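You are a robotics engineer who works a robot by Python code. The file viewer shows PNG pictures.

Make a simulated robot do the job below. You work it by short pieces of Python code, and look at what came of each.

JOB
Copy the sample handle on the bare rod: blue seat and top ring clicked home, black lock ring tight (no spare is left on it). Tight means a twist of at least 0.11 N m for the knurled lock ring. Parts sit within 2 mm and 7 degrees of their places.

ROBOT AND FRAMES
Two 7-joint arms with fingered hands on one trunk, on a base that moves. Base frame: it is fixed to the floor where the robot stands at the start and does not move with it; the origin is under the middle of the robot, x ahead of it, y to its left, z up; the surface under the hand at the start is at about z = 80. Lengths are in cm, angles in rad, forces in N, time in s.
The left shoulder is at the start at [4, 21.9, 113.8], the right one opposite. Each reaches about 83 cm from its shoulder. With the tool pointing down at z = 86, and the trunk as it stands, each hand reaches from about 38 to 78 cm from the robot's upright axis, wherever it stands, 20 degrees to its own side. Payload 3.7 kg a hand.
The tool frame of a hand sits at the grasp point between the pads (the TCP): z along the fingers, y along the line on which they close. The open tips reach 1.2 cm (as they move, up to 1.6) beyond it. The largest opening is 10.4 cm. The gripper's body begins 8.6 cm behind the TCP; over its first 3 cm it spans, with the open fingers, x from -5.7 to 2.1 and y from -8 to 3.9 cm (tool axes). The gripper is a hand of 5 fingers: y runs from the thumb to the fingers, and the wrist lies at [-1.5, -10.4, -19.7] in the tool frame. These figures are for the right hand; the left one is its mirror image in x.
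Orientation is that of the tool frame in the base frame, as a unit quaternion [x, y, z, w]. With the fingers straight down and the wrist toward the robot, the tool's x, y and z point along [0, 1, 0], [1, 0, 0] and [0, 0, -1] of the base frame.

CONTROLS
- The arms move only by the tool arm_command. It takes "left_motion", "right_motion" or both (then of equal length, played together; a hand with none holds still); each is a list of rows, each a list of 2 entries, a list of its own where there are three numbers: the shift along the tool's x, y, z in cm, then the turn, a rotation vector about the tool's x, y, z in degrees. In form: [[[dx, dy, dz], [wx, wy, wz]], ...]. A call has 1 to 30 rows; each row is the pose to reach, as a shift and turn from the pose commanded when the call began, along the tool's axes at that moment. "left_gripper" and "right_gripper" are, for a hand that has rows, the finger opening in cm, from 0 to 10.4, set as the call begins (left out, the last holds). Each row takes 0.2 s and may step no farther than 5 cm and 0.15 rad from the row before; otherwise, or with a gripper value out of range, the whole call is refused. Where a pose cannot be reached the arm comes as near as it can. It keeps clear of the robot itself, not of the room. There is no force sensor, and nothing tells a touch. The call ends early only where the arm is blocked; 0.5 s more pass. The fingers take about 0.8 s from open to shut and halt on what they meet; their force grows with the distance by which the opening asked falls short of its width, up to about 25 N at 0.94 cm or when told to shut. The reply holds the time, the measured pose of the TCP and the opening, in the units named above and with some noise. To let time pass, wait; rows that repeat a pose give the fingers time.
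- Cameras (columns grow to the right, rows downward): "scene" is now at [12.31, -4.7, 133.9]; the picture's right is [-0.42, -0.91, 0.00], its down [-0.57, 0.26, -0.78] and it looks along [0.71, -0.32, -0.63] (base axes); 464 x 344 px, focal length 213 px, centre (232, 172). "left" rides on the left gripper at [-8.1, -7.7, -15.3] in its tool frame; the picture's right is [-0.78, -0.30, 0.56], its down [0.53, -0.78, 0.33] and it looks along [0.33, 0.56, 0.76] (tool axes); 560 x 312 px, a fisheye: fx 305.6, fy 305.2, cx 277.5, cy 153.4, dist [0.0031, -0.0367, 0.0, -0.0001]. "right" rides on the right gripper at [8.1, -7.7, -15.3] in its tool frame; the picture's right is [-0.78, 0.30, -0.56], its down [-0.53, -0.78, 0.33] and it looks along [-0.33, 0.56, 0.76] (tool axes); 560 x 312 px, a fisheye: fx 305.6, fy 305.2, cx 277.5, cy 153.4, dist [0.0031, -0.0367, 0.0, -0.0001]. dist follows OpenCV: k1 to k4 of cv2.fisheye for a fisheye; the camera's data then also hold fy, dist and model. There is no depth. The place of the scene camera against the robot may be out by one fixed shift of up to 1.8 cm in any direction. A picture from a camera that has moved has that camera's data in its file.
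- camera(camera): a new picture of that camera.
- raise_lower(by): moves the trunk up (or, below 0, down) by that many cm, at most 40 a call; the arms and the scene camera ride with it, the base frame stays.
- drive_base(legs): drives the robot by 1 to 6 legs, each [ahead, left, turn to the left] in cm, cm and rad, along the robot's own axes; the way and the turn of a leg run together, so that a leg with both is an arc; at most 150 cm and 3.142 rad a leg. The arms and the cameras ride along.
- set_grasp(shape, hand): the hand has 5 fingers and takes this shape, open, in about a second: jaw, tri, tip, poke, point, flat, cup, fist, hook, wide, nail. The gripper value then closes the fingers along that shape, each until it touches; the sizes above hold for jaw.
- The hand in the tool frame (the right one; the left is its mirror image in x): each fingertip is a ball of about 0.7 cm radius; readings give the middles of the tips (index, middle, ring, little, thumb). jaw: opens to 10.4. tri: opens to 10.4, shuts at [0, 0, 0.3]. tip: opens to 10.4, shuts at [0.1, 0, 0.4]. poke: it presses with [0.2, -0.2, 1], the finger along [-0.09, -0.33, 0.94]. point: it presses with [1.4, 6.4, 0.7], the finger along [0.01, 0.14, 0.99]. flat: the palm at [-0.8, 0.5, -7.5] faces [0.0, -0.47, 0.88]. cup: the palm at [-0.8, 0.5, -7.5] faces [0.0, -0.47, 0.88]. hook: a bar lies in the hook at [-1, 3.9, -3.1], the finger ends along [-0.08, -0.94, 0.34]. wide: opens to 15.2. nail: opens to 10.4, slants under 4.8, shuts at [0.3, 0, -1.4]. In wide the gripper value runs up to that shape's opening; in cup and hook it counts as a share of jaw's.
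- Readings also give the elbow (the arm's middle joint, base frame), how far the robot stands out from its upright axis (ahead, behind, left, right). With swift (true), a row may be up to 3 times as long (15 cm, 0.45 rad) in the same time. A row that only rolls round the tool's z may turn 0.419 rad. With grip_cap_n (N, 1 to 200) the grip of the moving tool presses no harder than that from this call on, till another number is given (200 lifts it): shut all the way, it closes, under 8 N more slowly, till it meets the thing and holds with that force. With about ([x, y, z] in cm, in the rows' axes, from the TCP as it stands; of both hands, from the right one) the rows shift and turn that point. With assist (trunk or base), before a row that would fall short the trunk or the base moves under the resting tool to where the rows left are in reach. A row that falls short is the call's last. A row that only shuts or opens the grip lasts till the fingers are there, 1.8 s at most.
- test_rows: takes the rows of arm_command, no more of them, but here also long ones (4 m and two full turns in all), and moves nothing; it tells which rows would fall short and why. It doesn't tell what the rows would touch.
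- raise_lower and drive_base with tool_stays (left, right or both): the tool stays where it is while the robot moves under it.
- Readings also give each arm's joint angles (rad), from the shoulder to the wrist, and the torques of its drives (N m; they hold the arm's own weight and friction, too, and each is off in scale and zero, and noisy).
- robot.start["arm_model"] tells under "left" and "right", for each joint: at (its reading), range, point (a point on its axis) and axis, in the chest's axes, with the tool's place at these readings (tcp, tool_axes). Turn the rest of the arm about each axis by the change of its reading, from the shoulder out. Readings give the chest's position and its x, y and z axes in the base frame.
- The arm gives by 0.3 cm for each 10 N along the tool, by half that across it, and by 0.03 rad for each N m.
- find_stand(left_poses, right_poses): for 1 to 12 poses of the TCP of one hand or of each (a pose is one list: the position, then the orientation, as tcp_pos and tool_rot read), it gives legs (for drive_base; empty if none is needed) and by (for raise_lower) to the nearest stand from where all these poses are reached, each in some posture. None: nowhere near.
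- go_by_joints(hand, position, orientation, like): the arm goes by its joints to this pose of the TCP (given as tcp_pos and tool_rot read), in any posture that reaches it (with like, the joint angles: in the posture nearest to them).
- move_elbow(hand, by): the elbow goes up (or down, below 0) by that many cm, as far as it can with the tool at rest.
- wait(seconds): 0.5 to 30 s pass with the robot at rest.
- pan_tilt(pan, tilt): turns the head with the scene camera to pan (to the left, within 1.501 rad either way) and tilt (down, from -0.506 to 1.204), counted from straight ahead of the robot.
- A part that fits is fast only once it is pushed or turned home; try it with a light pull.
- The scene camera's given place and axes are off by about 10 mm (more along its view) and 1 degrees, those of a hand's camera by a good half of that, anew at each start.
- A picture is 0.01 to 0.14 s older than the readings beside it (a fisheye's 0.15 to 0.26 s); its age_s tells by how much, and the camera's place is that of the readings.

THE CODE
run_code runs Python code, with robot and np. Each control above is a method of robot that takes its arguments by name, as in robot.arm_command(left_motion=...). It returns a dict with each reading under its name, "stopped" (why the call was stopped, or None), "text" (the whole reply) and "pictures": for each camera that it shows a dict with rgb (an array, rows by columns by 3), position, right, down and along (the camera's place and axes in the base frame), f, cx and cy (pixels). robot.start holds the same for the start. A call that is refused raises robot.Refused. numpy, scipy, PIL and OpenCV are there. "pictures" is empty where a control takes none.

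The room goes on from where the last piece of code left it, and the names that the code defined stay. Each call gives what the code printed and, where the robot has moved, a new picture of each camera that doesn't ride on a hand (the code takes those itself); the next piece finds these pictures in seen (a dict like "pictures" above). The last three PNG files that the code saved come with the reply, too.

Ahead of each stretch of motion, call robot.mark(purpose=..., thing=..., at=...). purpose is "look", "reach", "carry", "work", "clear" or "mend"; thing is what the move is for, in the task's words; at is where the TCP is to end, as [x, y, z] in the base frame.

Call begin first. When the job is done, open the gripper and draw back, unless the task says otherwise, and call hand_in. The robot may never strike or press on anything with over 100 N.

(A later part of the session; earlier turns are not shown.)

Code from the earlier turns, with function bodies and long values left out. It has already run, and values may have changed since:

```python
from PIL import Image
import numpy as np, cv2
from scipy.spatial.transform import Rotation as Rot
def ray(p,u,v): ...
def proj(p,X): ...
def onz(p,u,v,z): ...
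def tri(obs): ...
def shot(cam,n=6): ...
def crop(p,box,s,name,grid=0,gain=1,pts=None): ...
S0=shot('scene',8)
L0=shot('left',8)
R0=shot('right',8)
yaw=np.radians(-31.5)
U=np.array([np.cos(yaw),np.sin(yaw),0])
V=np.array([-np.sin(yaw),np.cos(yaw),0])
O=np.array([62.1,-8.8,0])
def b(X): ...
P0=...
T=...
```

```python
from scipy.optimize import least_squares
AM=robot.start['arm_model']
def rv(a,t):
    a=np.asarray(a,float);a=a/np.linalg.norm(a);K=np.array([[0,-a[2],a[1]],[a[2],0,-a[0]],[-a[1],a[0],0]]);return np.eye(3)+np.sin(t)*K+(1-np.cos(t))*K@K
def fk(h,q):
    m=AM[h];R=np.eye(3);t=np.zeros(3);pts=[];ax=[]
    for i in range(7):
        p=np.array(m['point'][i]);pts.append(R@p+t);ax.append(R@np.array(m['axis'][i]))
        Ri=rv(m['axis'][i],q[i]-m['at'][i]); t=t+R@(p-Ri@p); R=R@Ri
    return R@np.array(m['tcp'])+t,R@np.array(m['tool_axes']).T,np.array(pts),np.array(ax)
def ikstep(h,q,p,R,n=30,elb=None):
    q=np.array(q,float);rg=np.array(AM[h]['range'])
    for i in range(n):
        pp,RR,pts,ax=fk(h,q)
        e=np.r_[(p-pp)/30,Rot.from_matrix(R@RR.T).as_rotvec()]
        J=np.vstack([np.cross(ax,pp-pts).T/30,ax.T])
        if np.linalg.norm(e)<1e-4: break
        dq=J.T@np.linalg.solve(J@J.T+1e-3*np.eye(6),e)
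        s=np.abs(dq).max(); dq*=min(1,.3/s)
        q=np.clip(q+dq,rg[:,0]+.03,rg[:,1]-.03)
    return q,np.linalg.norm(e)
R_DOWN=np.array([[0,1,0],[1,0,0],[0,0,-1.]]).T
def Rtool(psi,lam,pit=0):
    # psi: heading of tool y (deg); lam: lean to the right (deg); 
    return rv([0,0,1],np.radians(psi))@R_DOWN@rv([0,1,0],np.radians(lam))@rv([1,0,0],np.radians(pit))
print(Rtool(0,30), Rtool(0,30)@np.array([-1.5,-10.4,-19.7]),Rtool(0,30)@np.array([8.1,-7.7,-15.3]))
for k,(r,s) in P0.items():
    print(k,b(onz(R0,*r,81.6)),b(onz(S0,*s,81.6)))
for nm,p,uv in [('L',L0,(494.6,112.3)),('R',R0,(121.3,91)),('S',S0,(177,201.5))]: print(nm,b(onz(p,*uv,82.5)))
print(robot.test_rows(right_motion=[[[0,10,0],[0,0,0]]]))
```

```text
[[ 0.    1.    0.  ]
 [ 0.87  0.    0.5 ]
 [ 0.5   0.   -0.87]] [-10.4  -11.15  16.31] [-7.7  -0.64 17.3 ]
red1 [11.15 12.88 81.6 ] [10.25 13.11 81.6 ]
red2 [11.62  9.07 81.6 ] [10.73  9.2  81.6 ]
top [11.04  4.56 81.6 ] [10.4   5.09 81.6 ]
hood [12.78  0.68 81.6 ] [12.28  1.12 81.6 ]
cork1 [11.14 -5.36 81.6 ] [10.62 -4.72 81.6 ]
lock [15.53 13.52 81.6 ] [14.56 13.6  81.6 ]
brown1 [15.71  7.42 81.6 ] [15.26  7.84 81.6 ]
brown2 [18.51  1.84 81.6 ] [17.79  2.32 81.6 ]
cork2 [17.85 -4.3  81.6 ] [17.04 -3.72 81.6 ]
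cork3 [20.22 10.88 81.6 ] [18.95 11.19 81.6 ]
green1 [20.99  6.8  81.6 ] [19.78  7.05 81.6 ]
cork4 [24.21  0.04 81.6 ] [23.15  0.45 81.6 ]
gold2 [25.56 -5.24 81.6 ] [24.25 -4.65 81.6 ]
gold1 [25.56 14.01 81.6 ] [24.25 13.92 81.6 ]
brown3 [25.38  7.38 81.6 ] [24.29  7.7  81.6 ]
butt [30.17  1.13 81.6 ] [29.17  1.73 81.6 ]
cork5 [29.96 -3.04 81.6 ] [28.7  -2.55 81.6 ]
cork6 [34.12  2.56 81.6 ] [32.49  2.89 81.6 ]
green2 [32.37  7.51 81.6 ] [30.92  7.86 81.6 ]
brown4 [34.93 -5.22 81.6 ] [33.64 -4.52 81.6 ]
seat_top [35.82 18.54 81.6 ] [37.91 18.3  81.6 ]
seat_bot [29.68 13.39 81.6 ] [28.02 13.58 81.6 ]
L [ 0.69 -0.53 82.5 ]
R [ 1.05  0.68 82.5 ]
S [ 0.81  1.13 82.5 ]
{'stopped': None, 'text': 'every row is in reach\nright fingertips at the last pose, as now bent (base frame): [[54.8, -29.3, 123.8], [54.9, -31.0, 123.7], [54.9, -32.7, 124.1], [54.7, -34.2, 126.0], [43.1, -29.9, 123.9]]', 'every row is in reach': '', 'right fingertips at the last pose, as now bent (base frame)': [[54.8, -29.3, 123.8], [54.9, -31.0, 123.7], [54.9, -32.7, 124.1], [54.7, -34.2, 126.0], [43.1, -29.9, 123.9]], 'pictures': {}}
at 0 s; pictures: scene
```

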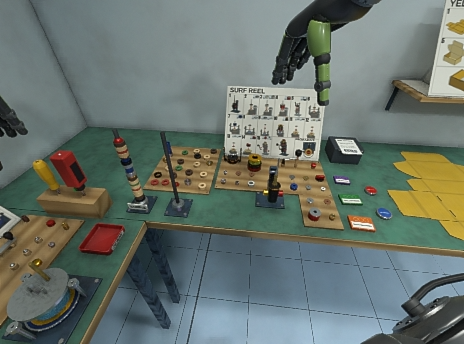

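```python
BP={k:(b(onz(R0,*r,81.6))+b(onz(S0,*s,81.6)))/2 for k,(r,s) in P0.items() if k!='seat_top'}
BP['seat_bot'][2]=85
ROD=np.array([0.8,0.3]);SAM=np.array([0.8,12.8])
def segd(P,a,c):
    ab=c-a;t=np.clip((P-a)@ab/(ab@ab),0,1);return np.linalg.norm(P-(a+t[:,None]*ab),axis=1)
def hand_spheres(p,R):
    loc=[(8.1,-7.7,-15.3,4),(4,-9,-17,3),(-1.5,-10.4,-19.7,5.5),(-1.5,-7,-15,5),(-1.8,-3,-10.5,4),(-1.8,1,-9,3.5),(0,3,-5,1.5),(-3.5,4,-5,2),(0,-4,-5,2)]
    return [(p+R@np.array(l[:3]),l[3]) for l in loc]
def clear_b(p,R,W,E,skiprod=False):
    sp=hand_spheres(p,R)+[(W+(E-W)*t,5) for t in np.linspace(0,1,8)]
    P=np.array([s[0] for s in sp]);r=np.array([s[1] for s in sp])
    d=[]
    obs=[((*SAM,80),(*SAM,108),1.6),((8,-29.5,80),(8,-29.5,94),3),((26,-13,80),(26,-13,86),4),((26,-22,80),(26,-22,86),3),((42,-8,103),(42,-46,103),1),((38,-8,92),(38,-46,92),1),((-3,29,80),(-3,29,100),4)]
    if not skiprod: obs.append(((*ROD,80),(*ROD,108),.6))
    return min((segd(P,np.array(a,float),np.array(c,float))-r-rr).min() for a,c,rr in obs)
def evalpose(st,q0,p,R,skiprod=False,h='right'):
    u,v,hd,z=st;Rc=rv([0,0,1],np.radians(hd));c=np.array([u,v,z])
    q,e=ikstep(h,q0,Rc.T@(p-c),Rc.T@R,40)
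    _,_,pts,_=fk(h,q);W=Rc@pts[5]+c;E=Rc@pts[3]+c
    return q,e,clear_b(p,R,W,E,skiprod),E
q0=np.array(robot.start['right_joint angles'])
for st in [(-38,-18,45,113.8),(-38,-18,31.5,113.8),(-38,-22,55,110)]:
    print(st)
    qr,e,c,E=evalpose(st,q0,np.array([*ROD,110]),Rtool(30,30),True);print('rodtop',qr,round(e,3),round(c,1),E)
    for psi in(-30,0,30,60,90):
        q,e,c,E=evalpose(st,qr,np.array([*ROD,97]),Rtool(psi,30),True);print('rod',psi,q,round(e,3),round(c,1),E)
    for k in['red1','lock','cork1','seat_bot','cork6','gold1','cork5']:
        for psi in(0,20,40):
            q,e,c,E=evalpose(st,qr,BP[k],Rtool(psi,30));print(k,psi,q,round(e,3),round(c,1),E)
```

```text
(-38, -18, 45, 113.8)
rodtop [-0.07  2.54  0.32  2.37 -1.58  0.41 -1.24] 0.0 12.0 [ -4.73 -40.43 140.1 ]
rod -30 [-1.12  2.54  1.17  2.36 -1.9   1.85  0.19] 0.226 7.6 [  9.37 -24.93 124.98]
rod 0 [-0.85  2.54  0.78  2.48 -2.25  1.31 -0.16] 0.079 10.9 [  6.98 -27.81 130.68]
rod 30 [-0.63  2.33  0.44  2.48 -2.54  0.71 -0.61] 0.003 10.6 [  6.31 -36.15 131.12]
rod 60 [-0.54  2.39  0.21  2.25 -2.17  0.01 -1.42] 0.0 8.6 [  5.   -36.17 132.95]
rod 90 [-1.12  2.03  1.16  1.95 -0.88  0.77 -2.97] 0.291 6.5 [  9.97 -39.88 120.06]
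red1 0 [-1.12  2.54  0.69  1.88 -2.56  1.03 -0.14] 0.594 -4.5 [  9.73 -25.23 124.16]
red1 20 [-1.12  2.54  0.59  1.82 -2.8   0.68 -0.27] 0.443 -1.9 [  9.8  -25.34 124.01]
red1 40 [-1.12  2.54  0.66  1.72 -2.83  0.32 -0.58] 0.444 1.2 [  9.75 -25.26 124.11]
lock 0 [-1.12  2.54  0.65  1.75 -2.54  0.89 -0.21] 0.574 -1.7 [  9.76 -25.27 124.1 ]
lock 20 [-1.12  2.54  0.56  1.69 -2.79  0.54 -0.3 ] 0.45 2.0 [  9.82 -25.38 123.97]
lock 40 [-1.12  2.54  0.64  1.57 -2.83  0.18 -0.62] 0.493 4.3 [  9.77 -25.29 124.08]
cork1 0 [-1.12  2.37  0.33  2.27 -2.83  1.09 -0.01] 0.13 1.8 [ 10.81 -30.63 122.3 ]
cork1 20 [-1.12  1.98  0.54  2.2  -2.83  0.7  -0.61] 0.213 3.1 [  9.63 -41.8  118.28]
cork1 40 [-1.12  1.92  0.55  2.05 -2.83  0.27 -1.08] 0.176 1.7 [  9.01 -43.58 117.46]
seat_bot 0 [-1.12  2.54  0.57  1.32 -2.24  0.5  -0.63] 0.518 11.7 [  9.82 -25.37 123.98]
seat_bot 20 [-1.12  2.54  0.42  1.21 -2.14  0.07 -0.92] 0.494 10.4 [  9.91 -25.57 123.79]
seat_bot 40 [-1.12  2.54  0.38  1.   -2.57 -0.36 -0.72] 0.62 8.5 [  9.94 -25.63 123.75]
cork6 0 [-1.12  2.54  0.29  1.35 -2.7   0.29 -0.15] 0.34 1.5 [ 10.   -25.78 123.65]
cork6 20 [-1.12  2.4   0.47  1.24 -2.42 -0.02 -0.91] 0.516 1.1 [ 10.67 -29.62 122.71]
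cork6 40 [-1.12  2.54  0.13  0.97 -2.18 -0.58 -1.09] 0.599 -1.2 [ 10.09 -26.06 123.51]
gold1 0 [-1.12  2.54  0.57  1.44 -2.45  0.6  -0.37] 0.616 7.8 [  9.82 -25.37 123.98]
gold1 20 [-1.12  2.54  0.5   1.35 -2.71  0.22 -0.4 ] 0.572 9.4 [  9.86 -25.46 123.89]
gold1 40 [-1.12  2.54  0.43  1.17 -2.3  -0.21 -1.04] 0.642 7.3 [  9.91 -25.56 123.8 ]
cork5 0 [-1.12  2.37  0.32  1.62 -2.83  0.45 -0.19] 0.123 -2.9 [ 10.82 -30.71 122.26]
cork5 20 [-1.12  2.19  0.5   1.49 -2.83  0.11 -0.66] 0.312 -2.5 [ 10.79 -35.82 120.67]
cork5 40 [-1.12  2.44  0.13  1.24 -2.12 -0.48 -1.33] 0.279 -0.7 [ 10.65 -29.04 122.69]
(-38, -18, 31.5, 113.8)
rodtop [-0.48  2.54  0.77  2.2  -1.6   0.54 -1.33] 0.002 12.0 [ -2.87 -41.92 137.09]
rod -30 [-1.12  2.54  1.24  2.26 -1.97  1.79  0.09] 0.566 7.6 [  6.4  -35.77 125.12]
rod 0 [-1.12  2.54  1.14  2.35 -2.27  1.38 -0.42] 0.163 10.9 [  6.47 -35.8  124.92]
rod 30 [-0.89  2.53  0.77  2.3  -2.42  0.64 -0.76] 0.0 10.6 [  4.05 -38.03 129.68]
rod 60 [-0.76  2.54  0.46  2.06 -2.4  -0.11 -1.13] 0.156 8.6 [  2.42 -39.17 131.97]
rod 90 [-1.12  2.36  1.31  1.78 -0.81  0.8  -2.97] 0.464 6.5 [  6.18 -41.07 123.83]
red1 0 [-1.12  2.54  0.84  1.83 -2.57  1.03 -0.23] 1.004 -4.5 [  6.65 -36.01 124.4 ]
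red1 20 [-1.12  2.54  0.78  1.75 -2.73  0.66 -0.44] 0.867 -1.9 [  6.68 -36.07 124.3 ]
red1 40 [-1.12  2.54  0.75  1.61 -2.83  0.24 -0.63] 0.818 1.2 [  6.7  -36.1  124.25]
lock 0 [-1.12  2.54  0.82  1.7  -2.54  0.9  -0.31] 1.008 -1.7 [  6.66 -36.03 124.36]
lock 20 [-1.12  2.54  0.76  1.61 -2.69  0.52 -0.5 ] 0.897 2.0 [  6.69 -36.09 124.26]
lock 40 [-1.12  2.54  0.75  1.46 -2.61  0.12 -0.89] 0.884 4.3 [  6.69 -36.1  124.26]
cork1 0 [-1.12  2.54  0.53  2.12 -2.83  0.97 -0.1 ] 0.292 1.8 [  6.79 -36.39 123.93]
cork1 20 [-1.12  2.37  0.64  2.05 -2.83  0.62 -0.5 ] 0.324 3.1 [  6.49 -41.29 122.7 ]
cork1 40 [-1.12  2.29  0.69  1.91 -2.83  0.21 -0.96] 0.411 1.7 [  6.07 -43.61 122.01]
seat_bot 0 [-1.12  2.54  0.77  1.27 -2.24  0.54 -0.73] 1.028 11.7 [  6.68 -36.08 124.29]
seat_bot 20 [-1.12  2.54  0.71  1.15 -1.74  0.17 -1.49] 1.003 10.4 [  6.71 -36.14 124.19]
seat_bot 40 [-1.12  2.54  0.57  0.95 -2.76 -0.35 -0.6 ] 1.094 8.5 [  6.77 -36.33 123.98]
cork6 0 [-1.12  2.54  0.57  1.24 -2.4   0.31 -0.6 ] 0.807 1.5 [  6.78 -36.33 123.98]
cork6 20 [-1.12  2.54  0.44  1.08 -2.25 -0.13 -0.94] 0.845 1.1 [  6.82 -36.52 123.81]
cork6 40 [-1.12  2.54  0.43  0.86 -2.52 -0.54 -0.89] 1.0 -1.2 [  6.82 -36.54 123.8 ]
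gold1 0 [-1.12  2.54  0.76  1.4  -2.44  0.63 -0.48] 1.085 7.8 [  6.69 -36.09 124.26]
gold1 20 [-1.12  2.54  0.7   1.29 -2.48  0.24 -0.74] 1.035 9.4 [  6.72 -36.16 124.18]
gold1 40 [-1.12  2.54  0.57  1.11 -2.49 -0.21 -0.89] 1.089 7.3 [  6.77 -36.32 123.99]
cork5 0 [-1.12  2.54  0.49  1.45 -2.68  0.38 -0.34] 0.494 -2.9 [  6.8  -36.44 123.88]
cork5 20 [-1.12  2.54  0.58  1.33 -2.44  0.03 -0.96] 0.583 -2.5 [  6.77 -36.31 124.  ]
cork5 40 [-1.12  2.54  0.37  1.08 -2.41 -0.48 -1.06] 0.665 -0.7 [  6.84 -36.64 123.73]
(-38, -22, 55, 110)
rodtop [ 0.07  2.45  0.29  2.33 -1.39  0.61 -1.37] 0.0 12.0 [ -1.57 -42.64 134.91]
rod -30 [-1.07  2.54  1.2   2.33 -1.77  1.91  0.16] 0.049 7.6 [  9.51 -21.05 122.4 ]
rod 0 [-0.57  2.54  0.64  2.48 -2.04  1.22 -0.15] 0.078 10.9 [  5.07 -28.34 131.83]
rod 30 [-0.33  2.35  0.26  2.48 -2.34  0.67 -0.63] 0.049 10.6 [  5.5  -36.64 130.93]
rod 60 [-0.29  2.24  0.11  2.29 -1.44  0.2  -2.08] 0.0 8.6 [  6.68 -39.37 128.57]
rod 90 [-1.12  1.88  1.18  1.98 -0.97  0.85 -2.97] 0.089 6.5 [ 12.5  -39.57 114.43]
red1 0 [-1.12  2.54  0.66  1.88 -2.43  1.04 -0.2 ] 0.265 -4.5 [ 10.29 -20.86 120.31]
red1 20 [-1.12  2.54  0.53  1.86 -2.66  0.7  -0.32] 0.075 -1.9 [ 10.41 -21.01 120.12]
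red1 40 [-1.12  2.46  0.51  1.76 -2.83  0.33 -0.51] 0.072 1.2 [ 11.33 -23.21 119.49]
lock 0 [-1.12  2.54  0.6   1.76 -2.41  0.91 -0.28] 0.23 -1.7 [ 10.34 -20.92 120.23]
lock 20 [-1.12  2.54  0.47  1.73 -2.64  0.55 -0.36] 0.067 2.0 [ 10.46 -21.07 120.05]
lock 40 [-1.12  2.44  0.51  1.61 -2.73  0.19 -0.65] 0.141 4.3 [ 11.48 -23.61 119.37]
cork1 0 [-0.98  2.17  0.27  2.37 -2.83  1.15 -0.13] 0.013 1.8 [ 12.62 -32.84 118.83]
cork1 20 [-0.97  1.75  0.4   2.3  -2.83  0.81 -0.82] 0.027 0.8 [ 11.22 -43.91 112.28]
cork1 40 [-0.63  1.77  0.06  2.16 -2.66  0.36 -1.24] 0.0 0.7 [ 10.62 -44.83 114.05]
seat_bot 0 [-1.12  2.54  0.47  1.35 -2.09  0.52 -0.7 ] 0.131 11.3 [ 10.46 -21.08 120.05]
seat_bot 20 [-1.12  2.54  0.25  1.26 -1.81  0.07 -1.14] 0.129 9.7 [ 10.65 -21.38 119.81]
seat_bot 40 [-1.12  2.54  0.21  1.03 -2.5  -0.38 -0.67] 0.251 7.3 [ 10.69 -21.45 119.77]
cork6 0 [-1.12  2.32  0.34  1.45 -2.42  0.4  -0.55] 0.015 1.5 [ 12.62 -27.43 118.02]
cork6 20 [-1.12  2.3   0.27  1.31 -2.21 -0.01 -1.03] 0.052 1.1 [ 12.79 -28.22 117.71]
cork6 40 [-1.12  2.5  -0.08  1.05 -2.05 -0.6  -1.1 ] 0.243 -1.2 [ 11.32 -22.97 119.31]
gold1 0 [-1.12  2.54  0.48  1.45 -2.29  0.61 -0.46] 0.253 7.8 [ 10.45 -21.06 120.07]
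gold1 20 [-1.12  2.54  0.38  1.38 -2.5   0.22 -0.52] 0.19 9.4 [ 10.54 -21.2  119.94]
gold1 40 [-1.12  2.54  0.26  1.2  -2.24 -0.22 -0.97] 0.273 7.3 [ 10.64 -21.37 119.82]
cork5 0 [-0.99  2.09  0.32  1.74 -2.61  0.57 -0.56] 0.0 -2.9 [ 12.8  -35.07 117.41]
cork5 20 [-0.99  2.01  0.32  1.6  -2.43  0.19 -1.07] 0.0 -2.5 [ 12.73 -37.11 116.35]
cork5 40 [-1.02  2.38 -0.15  1.37 -1.94 -0.51 -1.41] 0.0 -0.7 [ 11.89 -27.22 120.34]
at 0 s; pictures: none, as the robot has not moved
```

```python
def swivel(h,pts):
    S,E,W=pts[1],pts[3],pts[5];n=(W-S)/np.linalg.norm(W-S)
    dn=np.array([0,0,-1.]);dn=dn-n*(dn@n);dn/=np.linalg.norm(dn);out=np.cross(n,dn)*(-1 if h=='right' else 1)
    e=E-S;return np.arctan2(e@out,e@dn)
def iksw(h,q,p,R,sw,n=40):
    q=np.array(q,float)
    for i in range(n):
        pp,RR,pts,ax=fk(h,q);s0=swivel(h,pts)
        e=np.r_[(p-pp)/30,Rot.from_matrix(R@RR.T).as_rotvec(),(sw-s0+np.pi)%(2*np.pi)-np.pi]
        if np.linalg.norm(e)<1e-3: break
        J=np.vstack([np.cross(ax,pp-pts).T/30,ax.T,np.zeros(7)])
        for j in range(4):
            P=pts.copy();P[j+1:]+=1e-4*np.cross(ax[j],pts[j+1:]-pts[j]);J[6,j]=(swivel(h,P)-s0)/1e-4
        dq=J.T@np.linalg.solve(J@J.T+1e-3*np.eye(7),e);dq*=min(1,.4/np.abs(dq).max());q+=dq
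    rg=np.array(AM[h]['range']);return q,np.linalg.norm(e),np.minimum(q-rg[:,0],rg[:,1]-q)
print(np.degrees(swivel('right',fk('right',q0)[2])),np.degrees(swivel('left',fk('left',robot.start['left_joint angles'])[2])))
def ev2(st,q0,p,R,sw,skiprod=False,h='right'):
    u,v,hd,z=st;Rc=rv([0,0,1],np.radians(hd));c=np.array([u,v,z])
    q,e,m=iksw(h,q0,Rc.T@(p-c),Rc.T@R,np.radians(sw))
    _,_,pts,_=fk(h,q);W=Rc@pts[5]+c;E=Rc@pts[3]+c
    return q,e,m.min(),clear_b(p,R,W,E,skiprod),E
st=(-38,-18,35,113.8)
qq=q0
for sw in(-130,130,110,90,70,50,30):
    if sw<0: continue
    q,e,m,c,E=ev2(st,qq,np.array([*ROD,110]),Rtool(30,30),sw,True);print(sw,q,round(e,3),round(m,2),round(c,1),E);qq=q
```

```text
110.73369996025409 62.30631922975621
130 [-0.43  2.47  0.73  2.25 -1.62  0.58 -1.3 ] 0.0 0.09 12.0 [ -1.78 -42.06 136.64]
110 [-0.77  2.29  1.14  2.25 -1.72  0.9  -1.35] 0.0 0.27 12.0 [  3.79 -43.06 129.38]
90 [-1.23  2.24  1.68  2.25 -1.81  1.22 -1.42] 0.0 -0.08 12.0 [  7.6  -41.59 121.12]
70 [-1.66  2.35  2.18  2.25 -1.92  1.53 -1.52] 0.0 -0.51 12.0 [  9.17 -37.83 112.87]
50 [-1.94  2.56  2.53  2.25 -2.06  1.83 -1.65] 0.0 -0.79 3.9 [  8.33 -32.23 105.61]
30 [-2.1   2.83  2.77  2.25 -2.27  2.09 -1.85] 0.0 -0.95 -0.1 [  5.17 -25.46 100.22]
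at 0 s; pictures: none, as the robot has not moved
```

```python
qn=np.array([1.91,.9,-1.46,2.25,-1.81,1.22,-1.42])
for st in [(-38,-18,30,113.8),(-36,-18,20,110),(-40,-20,45,113.8)]:
    print(st)
    for sw in (80,):
        for psi in(0,30,60):
            q,e,m,c,E=ev2(st,qn,np.array([*ROD,110]),Rtool(psi,30),sw,True);print('top',psi,sw,q,round(e,3),round(m,2),round(c,1),E)
            q,e,m,c,E=ev2(st,qn,np.array([*ROD,84]),Rtool(psi,30),sw,True);print('bot',psi,sw,q,round(e,3),round(m,2),round(c,1),E)
        for psi in(-30,0,30,60,90):
            q,e,m,c,E=ev2(st,qn,np.array([*ROD,97]),Rtool(psi,30),sw,True);print('mid',psi,sw,q,round(e,3),round(m,2),round(c,1),E)
        for k,psi in[('red1',45),('lock',45),('cork1',30),('seat_bot',20),('cork6',20),('gold1',20),('cork5',20),('gold2',30)]:
            q,e,m,c,E=ev2(st,qn,BP[k],Rtool(psi,30),sw);print(k,psi,sw,q,round(e,3),round(m,2),round(c,1),E)
```

```text
(-38, -18, 30, 113.8)
top 0 80 [ 1.65  0.5  -1.16  2.23 -2.08  1.89 -0.92] 0.001 0.11 13.2 [  7.78 -32.54 116.9 ]
bot 0 80 [ 1.13  0.57 -1.64  2.21 -2.86  1.57 -0.77] 0.0 0.0 1.4 [  5.69 -35.84 101.97]
top 30 80 [ 1.66  0.75 -1.2   2.18 -1.88  1.35 -1.51] 0.0 0.34 12.0 [  7.4  -40.48 116.86]
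bot 30 80 [ 1.04  0.79 -1.47  2.16 -2.68  1.01 -1.4 ] 0.0 0.19 1.9 [  4.65 -42.97 102.07]
top 60 80 [ 1.67  0.8  -1.27  1.94 -1.42  1.08 -2.3 ] 0.0 0.57 10.2 [  7.1  -42.03 116.82]
bot 60 80 [ 1.04  0.81 -1.37  1.93 -1.95  0.71 -2.41] 0.0 0.58 0.3 [  4.66 -43.59 102.54]
mid -30 80 [ 1.41  0.27 -1.45  2.16 -2.37  2.21 -0.34] 0.0 -0.2 7.6 [  6.11 -25.26 109.08]
mid 0 80 [ 1.38  0.55 -1.4   2.33 -2.47  1.77 -0.84] 0.0 0.19 7.6 [  7.61 -34.18 108.85]
mid 30 80 [ 1.34  0.8  -1.33  2.27 -2.28  1.21 -1.44] 0.0 0.24 9.3 [  6.84 -42.01 108.92]
mid 60 80 [ 1.34  0.84 -1.31  2.03 -1.72  0.91 -2.31] 0.0 0.48 8.6 [  6.56 -43.37 109.27]
mid 90 80 [ 1.39  0.7  -1.34  1.69 -1.16  1.08 -3.15] 0.0 -0.15 6.5 [  7.52 -38.95 109.86]
red1 45 80 [ 1.17  0.42 -1.46  1.33 -2.    0.63 -2.26] 0.0 0.75 0.6 [  5.65 -30.72 102.6 ]
lock 45 80 [ 1.2   0.36 -1.44  1.11 -1.77  0.61 -2.53] 0.001 0.47 1.5 [  5.5  -28.82 103.11]
cork1 30 80 [ 0.86  0.95 -1.21  1.93 -2.39  0.74 -1.86] 0.0 0.47 -2.5 [  2.09 -48.59 101.33]
seat_bot 20 80 [ 1.31  0.19 -1.42  0.63 -1.84  0.62 -2.33] 0.001 0.59 6.0 [  4.68 -23.15 106.07]
cork6 20 80 [ 1.22  0.42 -1.35  0.72 -1.67  0.58 -2.6 ] 0.0 0.4 1.1 [  6.18 -30.77 104.08]
gold1 20 80 [ 1.23  0.24 -1.44  0.84 -2.09  0.6  -2.05] 0.0 0.64 3.2 [  4.71 -25.11 103.79]
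cork5 20 80 [ 1.11  0.7  -1.28  1.18 -1.95  0.61 -2.3 ] 0.0 0.7 -2.5 [  5.7  -39.79 102.95]
gold2 30 80 [ 1.03  0.81 -1.23  1.34 -1.8   0.63 -2.53] 0.0 0.48 -4.1 [  4.7  -43.5  102.58]
(-36, -18, 20, 110)
top 0 80 [ 1.71  0.27 -1.11  2.07 -2.05  1.89 -1.01] 0.0 0.12 13.2 [  6.13 -33.05 115.36]
bot 0 80 [ 1.24  0.36 -1.63  2.17 -2.73  1.6  -0.82] 0.0 0.13 0.5 [  5.26 -36.15 100.21]
top 30 80 [ 1.73  0.5  -1.16  2.03 -1.81  1.38 -1.57] 0.0 0.48 12.0 [  6.27 -40.29 115.32]
bot 30 80 [ 1.21  0.57 -1.53  2.13 -2.54  1.05 -1.43] 0.0 0.32 1.1 [  4.76 -42.99 100.3 ]
top 60 80 [ 1.73  0.54 -1.24  1.79 -1.36  1.13 -2.33] 0.0 0.67 10.2 [  6.12 -41.52 115.32]
bot 60 80 [ 1.21  0.6  -1.46  1.89 -1.86  0.77 -2.4 ] 0.001 0.61 -0.6 [  4.77 -43.68 100.79]
mid -30 80 [ 1.48  0.05 -1.39  2.05 -2.32  2.21 -0.42] 0.0 -0.2 6.4 [  4.75 -26.13 107.58]
mid 0 80 [ 1.47  0.33 -1.36  2.23 -2.36  1.77 -0.89] 0.0 0.24 6.4 [  6.63 -34.56 107.41]
mid 30 80 [ 1.46  0.56 -1.33  2.18 -2.16  1.24 -1.48] 0.0 0.34 8.4 [  6.4  -41.89 107.45]
mid 60 80 [ 1.47  0.6  -1.34  1.93 -1.62  0.96 -2.33] 0.0 0.58 8.3 [  6.21 -43.13 107.74]
mid 90 80 [ 1.5   0.45 -1.36  1.58 -1.1   1.13 -3.15] 0.0 -0.15 6.5 [  6.78 -38.6  108.33]
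red1 45 80 [ 1.27  0.19 -1.5   1.26 -1.9   0.68 -2.31] 0.0 0.59 -0.6 [  4.82 -30.77 100.92]
lock 45 80 [ 1.29  0.13 -1.49  1.02 -1.69  0.67 -2.58] 0.0 0.42 0.3 [  4.45 -28.66 101.49]
cork1 30 80 [ 1.11  0.76 -1.39  1.91 -2.3   0.8  -1.86] 0.0 0.56 -3.0 [  2.69 -48.86  99.51]
seat_bot 20 80 [ 1.4  -0.15 -1.45  0.33 -1.63  0.66 -2.56] 0.0 0.26 7.5 [  1.66 -20.56 105.01]
cork6 20 80 [ 1.32  0.17 -1.42  0.59 -1.59  0.64 -2.66] 0.001 0.34 0.2 [  5.1  -30.   102.57]
gold1 20 80 [ 1.32 -0.01 -1.48  0.7  -1.96  0.64 -2.16] 0.0 0.39 2.9 [  3.12 -24.47 102.3 ]
cork5 20 80 [ 1.25  0.48 -1.39  1.12 -1.89  0.67 -2.31] 0.0 0.69 -2.5 [  5.48 -39.93 101.24]
gold2 30 80 [ 1.21  0.6  -1.36  1.3  -1.76  0.69 -2.5 ] 0.0 0.5 -4.1 [  4.75 -43.81 100.82]
(-40, -20, 45, 113.8)
top 0 80 [ 1.67  0.78 -1.15  2.33 -2.03  1.95 -0.86] 0.001 0.06 13.2 [  9.72 -30.89 117.07]
bot 0 80 [ 1.    0.83 -1.51  2.31 -2.9   1.63 -0.73] 0.0 -0.04 0.3 [  7.47 -34.67 101.75]
top 30 80 [ 1.71  1.06 -1.23  2.28 -1.85  1.38 -1.45] 0.0 0.23 12.0 [  8.97 -39.86 116.99]
bot 30 80 [ 0.76  1.05 -1.19  2.26 -2.73  1.04 -1.37] 0.0 0.13 1.3 [  5.86 -42.64 101.85]
top 60 80 [ 1.73  1.13 -1.32  2.05 -1.42  1.08 -2.24] 0.0 0.46 10.2 [  8.45 -41.9  116.8 ]
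bot 60 80 [ 0.73  1.08 -1.03  2.04 -2.01  0.72 -2.35] 0.0 0.48 0.0 [  5.7  -43.61 102.32]
mid -30 80 [ 1.38  0.53 -1.4   2.26 -2.32  2.28 -0.24] 0.0 -0.27 7.6 [  8.07 -23.2  108.94]
mid 0 80 [ 1.32  0.83 -1.33  2.43 -2.46  1.83 -0.78] 0.0 0.08 7.1 [  9.52 -32.61 108.72]
mid 30 80 [ 1.2   1.1  -1.17  2.38 -2.29  1.24 -1.4 ] 0.0 0.13 8.9 [  8.3  -41.44 108.79]
mid 60 80 [ 1.17  1.16 -1.12  2.14 -1.74  0.92 -2.26] 0.0 0.37 8.6 [  7.76 -43.26 109.1 ]
mid 90 80 [ 1.29  1.03 -1.22  1.82 -1.18  1.06 -3.1 ] 0.0 -0.1 6.5 [  9.   -39.11 109.62]
red1 45 80 [ 1.06  0.73 -1.32  1.48 -2.1   0.65 -2.14] 0.0 0.76 0.0 [  7.69 -31.1  102.26]
lock 45 80 [ 1.1   0.69 -1.31  1.29 -1.89  0.62 -2.39] 0.0 0.61 0.7 [  7.74 -29.61 102.69]
cork1 30 80 [ 0.32  1.15 -0.65  2.03 -2.43  0.75 -1.85] 0.0 0.43 -2.6 [  2.51 -48.7  101.13]
seat_bot 20 80 [ 1.24  0.59 -1.32  0.92 -2.02  0.66 -2.11] 0.0 0.84 4.0 [  7.91 -25.52 105.33]
cork6 20 80 [ 1.08  0.8  -1.18  0.96 -1.83  0.59 -2.42] 0.0 0.59 1.1 [  8.19 -32.92 103.48]
gold1 20 80 [ 1.15  0.6  -1.32  1.07 -2.23  0.65 -1.89] 0.001 0.64 1.7 [  7.47 -26.62 103.23]
cork5 20 80 [ 0.85  1.   -1.    1.33 -2.02  0.63 -2.22] 0.0 0.78 -2.5 [  6.8  -40.66 102.6 ]
gold2 30 80 [ 0.69  1.08 -0.85  1.47 -1.86  0.64 -2.47] 0.0 0.53 -4.1 [  5.49 -44.09 102.29]
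at 0 s; pictures: none, as the robot has not moved
```

```python
CAM={'left':dict(t=np.array([-8.1,-7.7,-15.3]),r=[-0.78,-0.30,0.56],d=[0.53,-0.78,0.33],a=[0.33,0.56,0.76])}
def tcp(r,h): return np.array(r[h+'_tcp_pos']),Rot.from_quat(r[h+'_tool_rot']).as_matrix()
for h,p in(('left',L0),('right',R0)):
    t,R=tcp(robot.start,h); M=R.T@np.array([p['right'],p['down'],p['along']]).T
    CAM[h]=dict(t=R.T@(p['position']-t),M=Rot.from_matrix(M).as_matrix());print(h,CAM[h])
def vcam(h,t,R):
    M=R@CAM[h]['M'];p={k:L0[k] for k in('f','fy','cx','cy','dist','model')}
    p.update(position=t+R@CAM[h]['t'],right=M[:,0],down=M[:,1],along=M[:,2]);return p
st=(-36.5,-18,33,116)
ql=np.array(robot.start['left_joint angles'])
rng=np.random.default_rng(0);res=[]
tg=np.array([[*SAM,81],[*SAM,95],[*SAM,109],[*ROD,81],[*ROD,95],[*ROD,112]])
mir=np.array([-1,1,1])
loc=np.array([(8.1,-7.7,-15.3,4),(-1.5,-10.4,-19.7,5.5),(-1.8,-3,-10.5,4),(-1.8,1,-9,3.5),(-1,6,0,2.5),(-4,6,-1,1.5),(0,-6,0,1.5)]);loc[:,0]*=-1
obs=[((*SAM,80),(*SAM,108),1.6),((-3,29,80),(-3,29,101),4),((-3,38,80),(-3,38,99),2),((-36,19,80),(-36,19,92),7),((*ROD,80),(*ROD,125),12)]
for i in range(150000):
    psi,lam,pit=rng.uniform(0,90),rng.uniform(-50,30),rng.uniform(-70,10)
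    R=Rtool(psi,lam,pit);t=np.array([rng.uniform(-25,-5),rng.uniform(10,35),rng.uniform(88,112)])
    c=vcam('left',t,R);uv=proj(c,tg)
    if uv[:,0].min()<300 or uv[:,0].max()>548 or uv[:,1].min()<8 or uv[:,1].max()>303: continue
    P=t+loc[:,:3]@R.T
    cl=min((segd(P,np.array(a,float),np.array(cc,float))-loc[:,3]-rr).min() for a,cc,rr in obs)
    if cl<5: continue
    res.append((np.linalg.norm(uv[0]-uv[2]),psi,lam,pit,t,c['position'],cl,uv))
res.sort(key=lambda x:-x[0]);print(len(res))
Rc=rv([0,0,1],np.radians(st[2]));cc=np.array([st[0],st[1],st[3]])
n=0
for r in res[:400]:
    for sw in(50,):
        q,e,m=iksw('left',ql,Rc.T@(r[4]-cc),Rc.T@Rtool(*r[1:4]),np.radians(sw))
        if e<.01 and m.min()>.03:
            print(round(r[0]),np.array(r[1:4]),r[4],r[5],round(r[6],1),q,Rc@fk('left',q)[2][3]+cc,np.round(r[7][[0,2,3,5]]).ravel());n+=1
    if n>12:break
```

```text
left {'t': array([ -7.94,  -7.47, -15.26]), 'M': array([[-0.78,  0.54,  0.33],
       [-0.3 , -0.78,  0.56],
       [ 0.56,  0.33,  0.76]])}
right {'t': array([  8.04,  -7.42, -15.2 ]), 'M': array([[-0.78, -0.53, -0.33],
       [ 0.29, -0.78,  0.56],
       [-0.56,  0.33,  0.76]])}
2366
210 [ 10.6  -30.62 -43.47] [-17.69  25.7  102.4 ] [-32.64  19.02 111.55] 5.3 [-0.41  0.73  0.56  2.39  1.34 -0.7   0.23] [-63.47  16.77  94.24] [429. 277. 446.  68. 506. 273. 540.  46.]
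206 [  7.06 -28.11 -40.43] [-19.77  28.73  99.8 ] [-34.77  23.03 109.51] 6.2 [-0.41  0.73  0.62  2.22  1.64 -0.81 -0.12] [-63.54  16.88  94.37] [443. 235. 445.  29. 515. 226. 527.   8.]
203 [  9.37 -30.67 -44.44] [-19.13  26.58 102.71] [-34.29  20.09 111.63] 6.2 [-0.44  0.71  0.64  2.36  1.49 -0.71  0.11] [-64.16  16.    94.35] [433. 274. 449.  72. 507. 270. 537.  50.]
202 [  2.   -16.5  -58.37] [-19.97  27.53 105.27] [-36.62  19.8  109.09] 5.8 [-0.49  0.66  0.67  2.32  1.85 -0.57 -0.5 ] [-64.77  14.34  93.92] [476. 295. 441.  96. 546. 267. 516.  48.]
201 [ 15.06 -32.38 -31.54] [-19.82  25.92 100.55] [-33.2   20.42 112.48] 5.2 [-0.4   0.76  0.63  2.37  1.41 -0.91  0.28] [-63.66  17.6   94.97] [420. 228. 444.  28. 494. 230. 536.  17.]
199 [  7.22 -18.51 -56.8 ] [-20.93  25.43 105.84] [-36.79  16.51 110.35] 5.4 [-0.56  0.61  0.72  2.47  1.58 -0.54 -0.21] [-65.92  11.92  93.8 ] [467. 298. 441. 101. 540. 278. 522.  55.]
199 [  6.25 -49.64 -23.39] [-19.64  29.37  94.35] [-32.84  31.22 107.55] 5.2 [-0.19  0.8   0.42  1.86  1.87 -1.13 -0.09] [-59.85  20.77  94.5 ] [379. 192. 454.   8. 444. 203. 527.  26.]
198 [  1.1  -42.4  -38.75] [-20.81  32.47  93.74] [-36.17  31.18 104.43] 6.3 [-0.29  0.73  0.51  1.83  1.98 -1.   -0.39] [-61.22  18.26  93.52] [424. 213. 467.  20. 488. 217. 536.  25.]
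198 [  3.17 -31.73 -41.48] [-17.22  21.23 103.6 ] [-32.71  17.02 113.29] 5.7 [-0.36  0.77  0.53  2.44  1.44 -0.77  0.24] [-62.73  18.37  94.75] [377. 274. 383.  76. 456. 269. 484.  51.]
197 [  2.05 -27.18 -52.24] [-21.35  29.87 101.96] [-37.78  23.78 108.64] 6.3 [-0.47  0.67  0.69  2.18  1.92 -0.73 -0.42] [-64.47  14.79  93.9 ] [454. 272. 453.  75. 523. 259. 528.  48.]
197 [  5.03 -25.56 -42.44] [-17.19  30.55 105.08] [-32.55  24.7  114.12] 6.7 [-0.24  0.88  0.57  2.18  1.63 -0.8  -0.01] [-61.41  21.93  96.75] [458. 270. 465.  74. 526. 255. 544.  44.]
196 [ 16.82 -39.06 -21.49] [-19.6   27.64  99.14] [-31.91  25.02 113.05] 5.4 [-0.28  0.83  0.56  2.19  1.56 -1.05  0.27] [-61.84  20.61  95.85] [405. 207. 459.  18. 475. 215. 546.  25.]
195 [  5.01 -25.77 -42.24] [-20.23  24.5  102.68] [-35.57  18.72 111.78] 5.4 [-0.46  0.72  0.69  2.4   1.58 -0.8  -0.01] [-64.57  15.92  94.66] [417. 251. 407.  56. 491. 239. 495.  24.]
at 0 s; pictures: none, as the robot has not moved
```

```python
robot.mark(purpose='reach',thing='parts board and bare rod',at=[60.5,-34.9,124])
r=robot.drive_base(legs=[[21.6,-5.0,0]],tool_stays='left');print(r['text'])
r=robot.pan_tilt(pan=-0.03,tilt=0.85);print(r['text'])
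RD1=r
S1=shot('scene',8);L1=shot('left',8);R1=shot('right',8)
Image.fromarray(S1['rgb']).resize((1392,1032),Image.BICUBIC).save('a.png')
Image.fromarray(R1['rgb']).resize((1120,624),Image.BICUBIC).save('r.png')
Image.fromarray(L1['rgb']).resize((1120,624),Image.BICUBIC).save('l.png')
```

```text
clock: 5.0
left_tcp_pos: [52.18, 16.59, 116.9]
left_tool_rot: [0.708, 0.706, -0.001, -0.001]
left_gripper_width: 10.37
left_shape: jaw
left_fingertips: [[-0.62, 5.81, 0.28], [1.1, 5.87, 0.39], [2.81, 6.04, -0.01], [4.27, 5.68, -1.89], [0.0, -5.95, 0.17]]
left_joint angles: [1.895, 1.0, -0.836, 2.318, 1.766, -2.023, 1.299]
left_joint torques: [8.04, -2.31, 3.29, -3.38, -0.81, 0.34, -0.05]
left_elbow: [42.88, 42.78, 121.16]
right_tcp_pos: [60.39, -34.89, 123.94]
right_tool_rot: [0.708, 0.706, 0.0, -0.001]
right_gripper_width: 10.35
right_shape: jaw
right_fingertips: [[0.54, 5.77, 0.24], [-1.14, 5.89, 0.44], [-2.81, 5.87, 0.11], [-4.31, 5.65, -1.8], [-0.01, -5.92, 0.21]]
right_joint angles: [0.086, 2.295, 0.496, 1.85, -1.023, 1.251, -2.574]
right_joint torques: [3.62, 6.68, 3.1, -4.0, -0.51, -0.79, 0.05]
right_elbow: [25.14, -50.05, 135.89]
trunk travel left (down, up): [-37.5, 9.7]
robot x, y, heading: [21.46, -5.13, 0.001]
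stands out: [46.6, 36.1, 55.1, 53.0]
chest position: [21.49, -5.04, 113.64]
chest axes: [[1.0, -0.0023, -0.0003], [0.0023, 1.0, 0.0001], [0.0003, -0.0001, 1.0]]
head pan, tilt: [-0.428, 0.681]
clock: 6.3
left_tcp_pos: [52.2, 16.59, 116.9]
left_tool_rot: [0.708, 0.706, -0.001, -0.001]
left_gripper_width: 10.37
left_shape: jaw
left_fingertips: [[-0.62, 5.81, 0.28], [1.1, 5.87, 0.39], [2.81, 6.04, -0.01], [4.27, 5.68, -1.89], [0.0, -5.95, 0.17]]
left_joint angles: [1.895, 1.0, -0.836, 2.318, 1.766, -2.023, 1.297]
left_joint torques: [8.16, -2.67, 3.27, -3.13, -0.79, 0.4, 0.01]
left_elbow: [42.88, 42.78, 121.16]
right_tcp_pos: [60.39, -34.9, 123.94]
right_tool_rot: [0.708, 0.706, -0.001, -0.001]
right_gripper_width: 10.35
right_shape: jaw
right_fingertips: [[0.54, 5.77, 0.24], [-1.14, 5.89, 0.44], [-2.81, 5.87, 0.11], [-4.31, 5.65, -1.8], [-0.01, -5.92, 0.21]]
right_joint angles: [0.086, 2.295, 0.496, 1.85, -1.023, 1.251, -2.574]
right_joint torques: [3.6, 6.39, 3.1, -3.93, -0.47, -0.79, 0.0]
right_elbow: [25.14, -50.05, 135.89]
trunk travel left (down, up): [-37.5, 9.7]
robot x, y, heading: [21.45, -5.12, 0.001]
stands out: [46.6, 36.1, 55.1, 53.0]
chest position: [21.49, -5.04, 113.64]
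chest axes: [[1.0, -0.0024, -0.0005], [0.0024, 1.0, 0.0001], [0.0005, -0.0001, 1.0]]
head pan, tilt: [-0.031, 0.85]
at 6 s; pictures: scene, a.png, r.png, l.png
```

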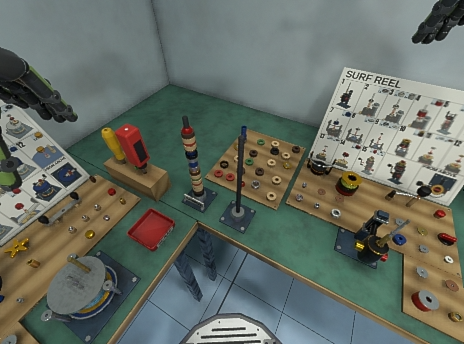

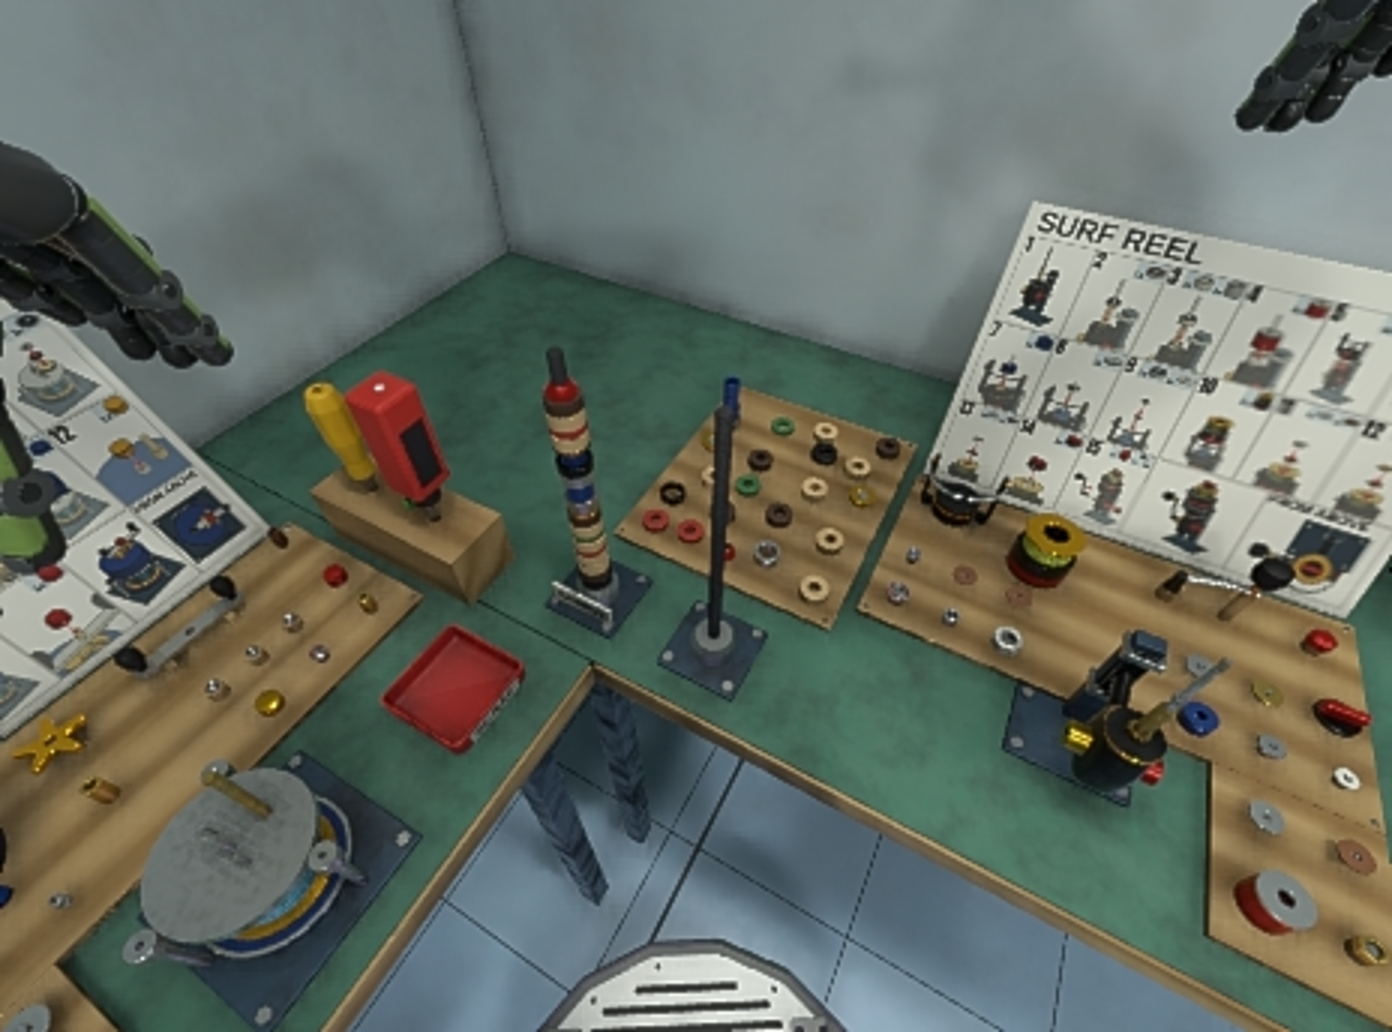

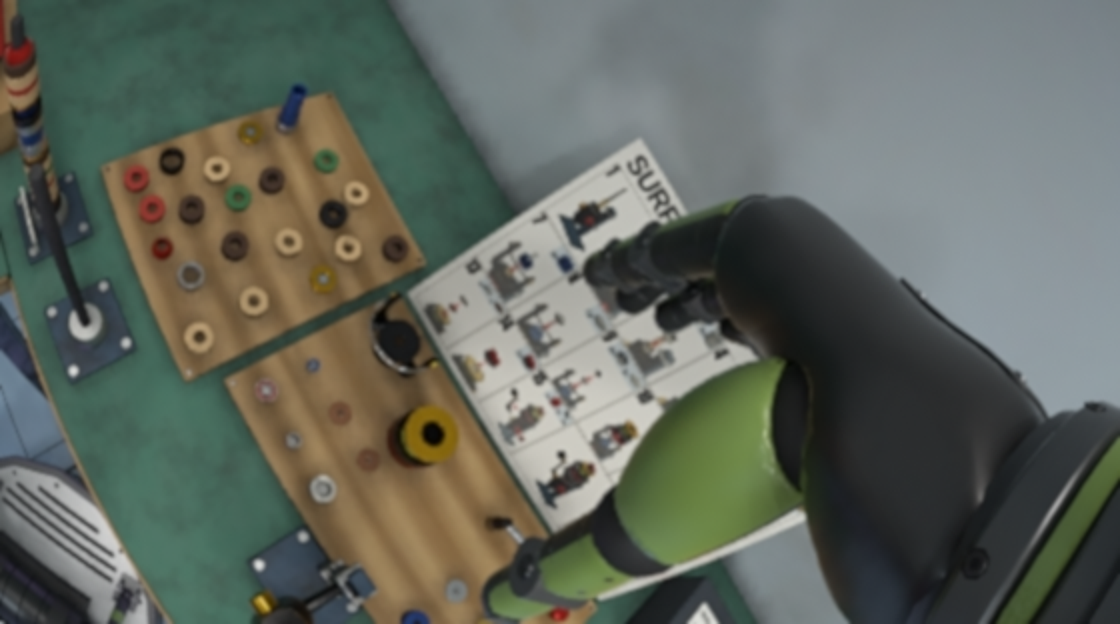

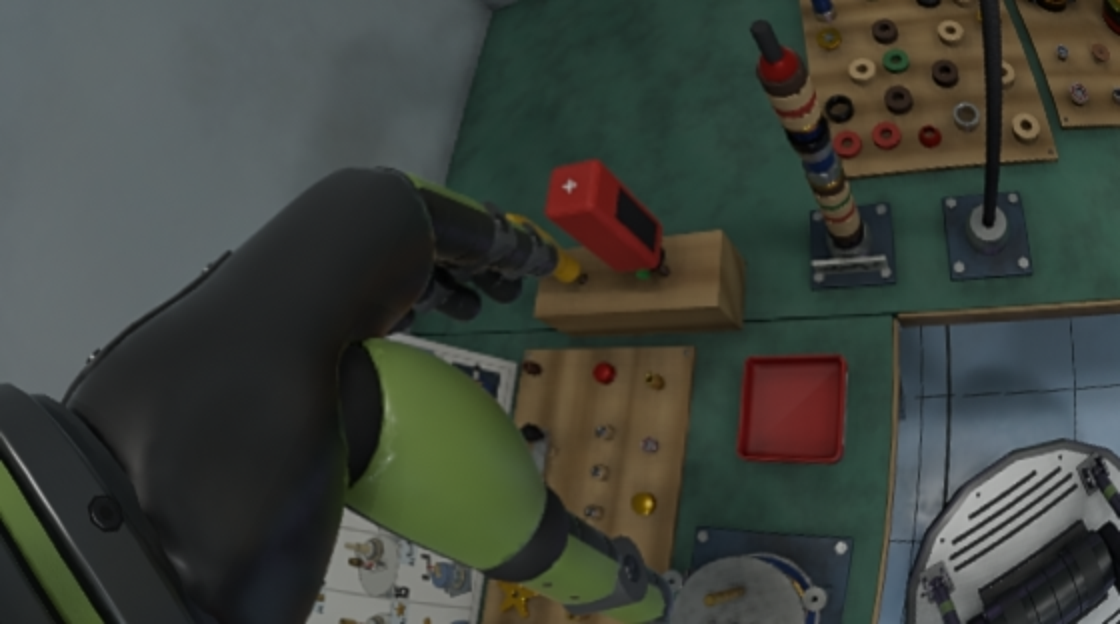

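```python
crop(S1,(320,195,430,280),9,'a.png',10,1.3)
crop(R1,(0,0,230,200),5,'r.png',10,1.3)
crop(S1,(170,110,310,240),8,'b.png',10,1.3)
for n,uv in {'lposter':(89,178),'lposter2':(2,248),'reelL':(77,290),'rposterBL':(309,160),'rposterBR':(450,205),'corner':(197.5,221)}.items(): print(n,b(onz(S1,*uv,80)))
for k,o in {'rposterTL':[(R0,352,32.5),(S0,227.5,86),(S1,344.5,67),(R1,319.5,69.5)],'drivertop':[(L0,285.5,93.5),(S0,59.5,154),(S1,126,128.5)],'lreeltop':[(S1,71.5,257),(S0,36.5,262)]}.items():
    X,res=tri(o); print(k,X,b(X),res)
```

```text
lposter [-11.12  48.74  80.  ]
lposter2 [-36.4   47.72  80.  ]
reelL [-33.13  23.1   80.  ]
rposterBL [31.19 -9.62 80.  ]
rposterBR [ 33.32 -49.85  80.  ]
corner [-6.46  9.98 80.  ]
rposterTL [104.31 -44.93 102.66] [ 54.87  -8.75 102.66] [array([-3. ,  0.9]), array([1. , 0.6]), array([ 1.4, -1.7]), array([ 0.7, -3. ])]
drivertop [ 74.46  17.58 101.78] [ -3.25  28.95 101.78] [array([-0.2,  2.8]), array([ 0. , -0.4]), array([ 1.1, -0.9])]
lreeltop [47.64 21.71 94.19] [-28.27  18.46  94.19] [array([3.2, 0.9]), array([-3.4, -0.3])]
at 6 s; pictures: a.png, r.png, b.png
```

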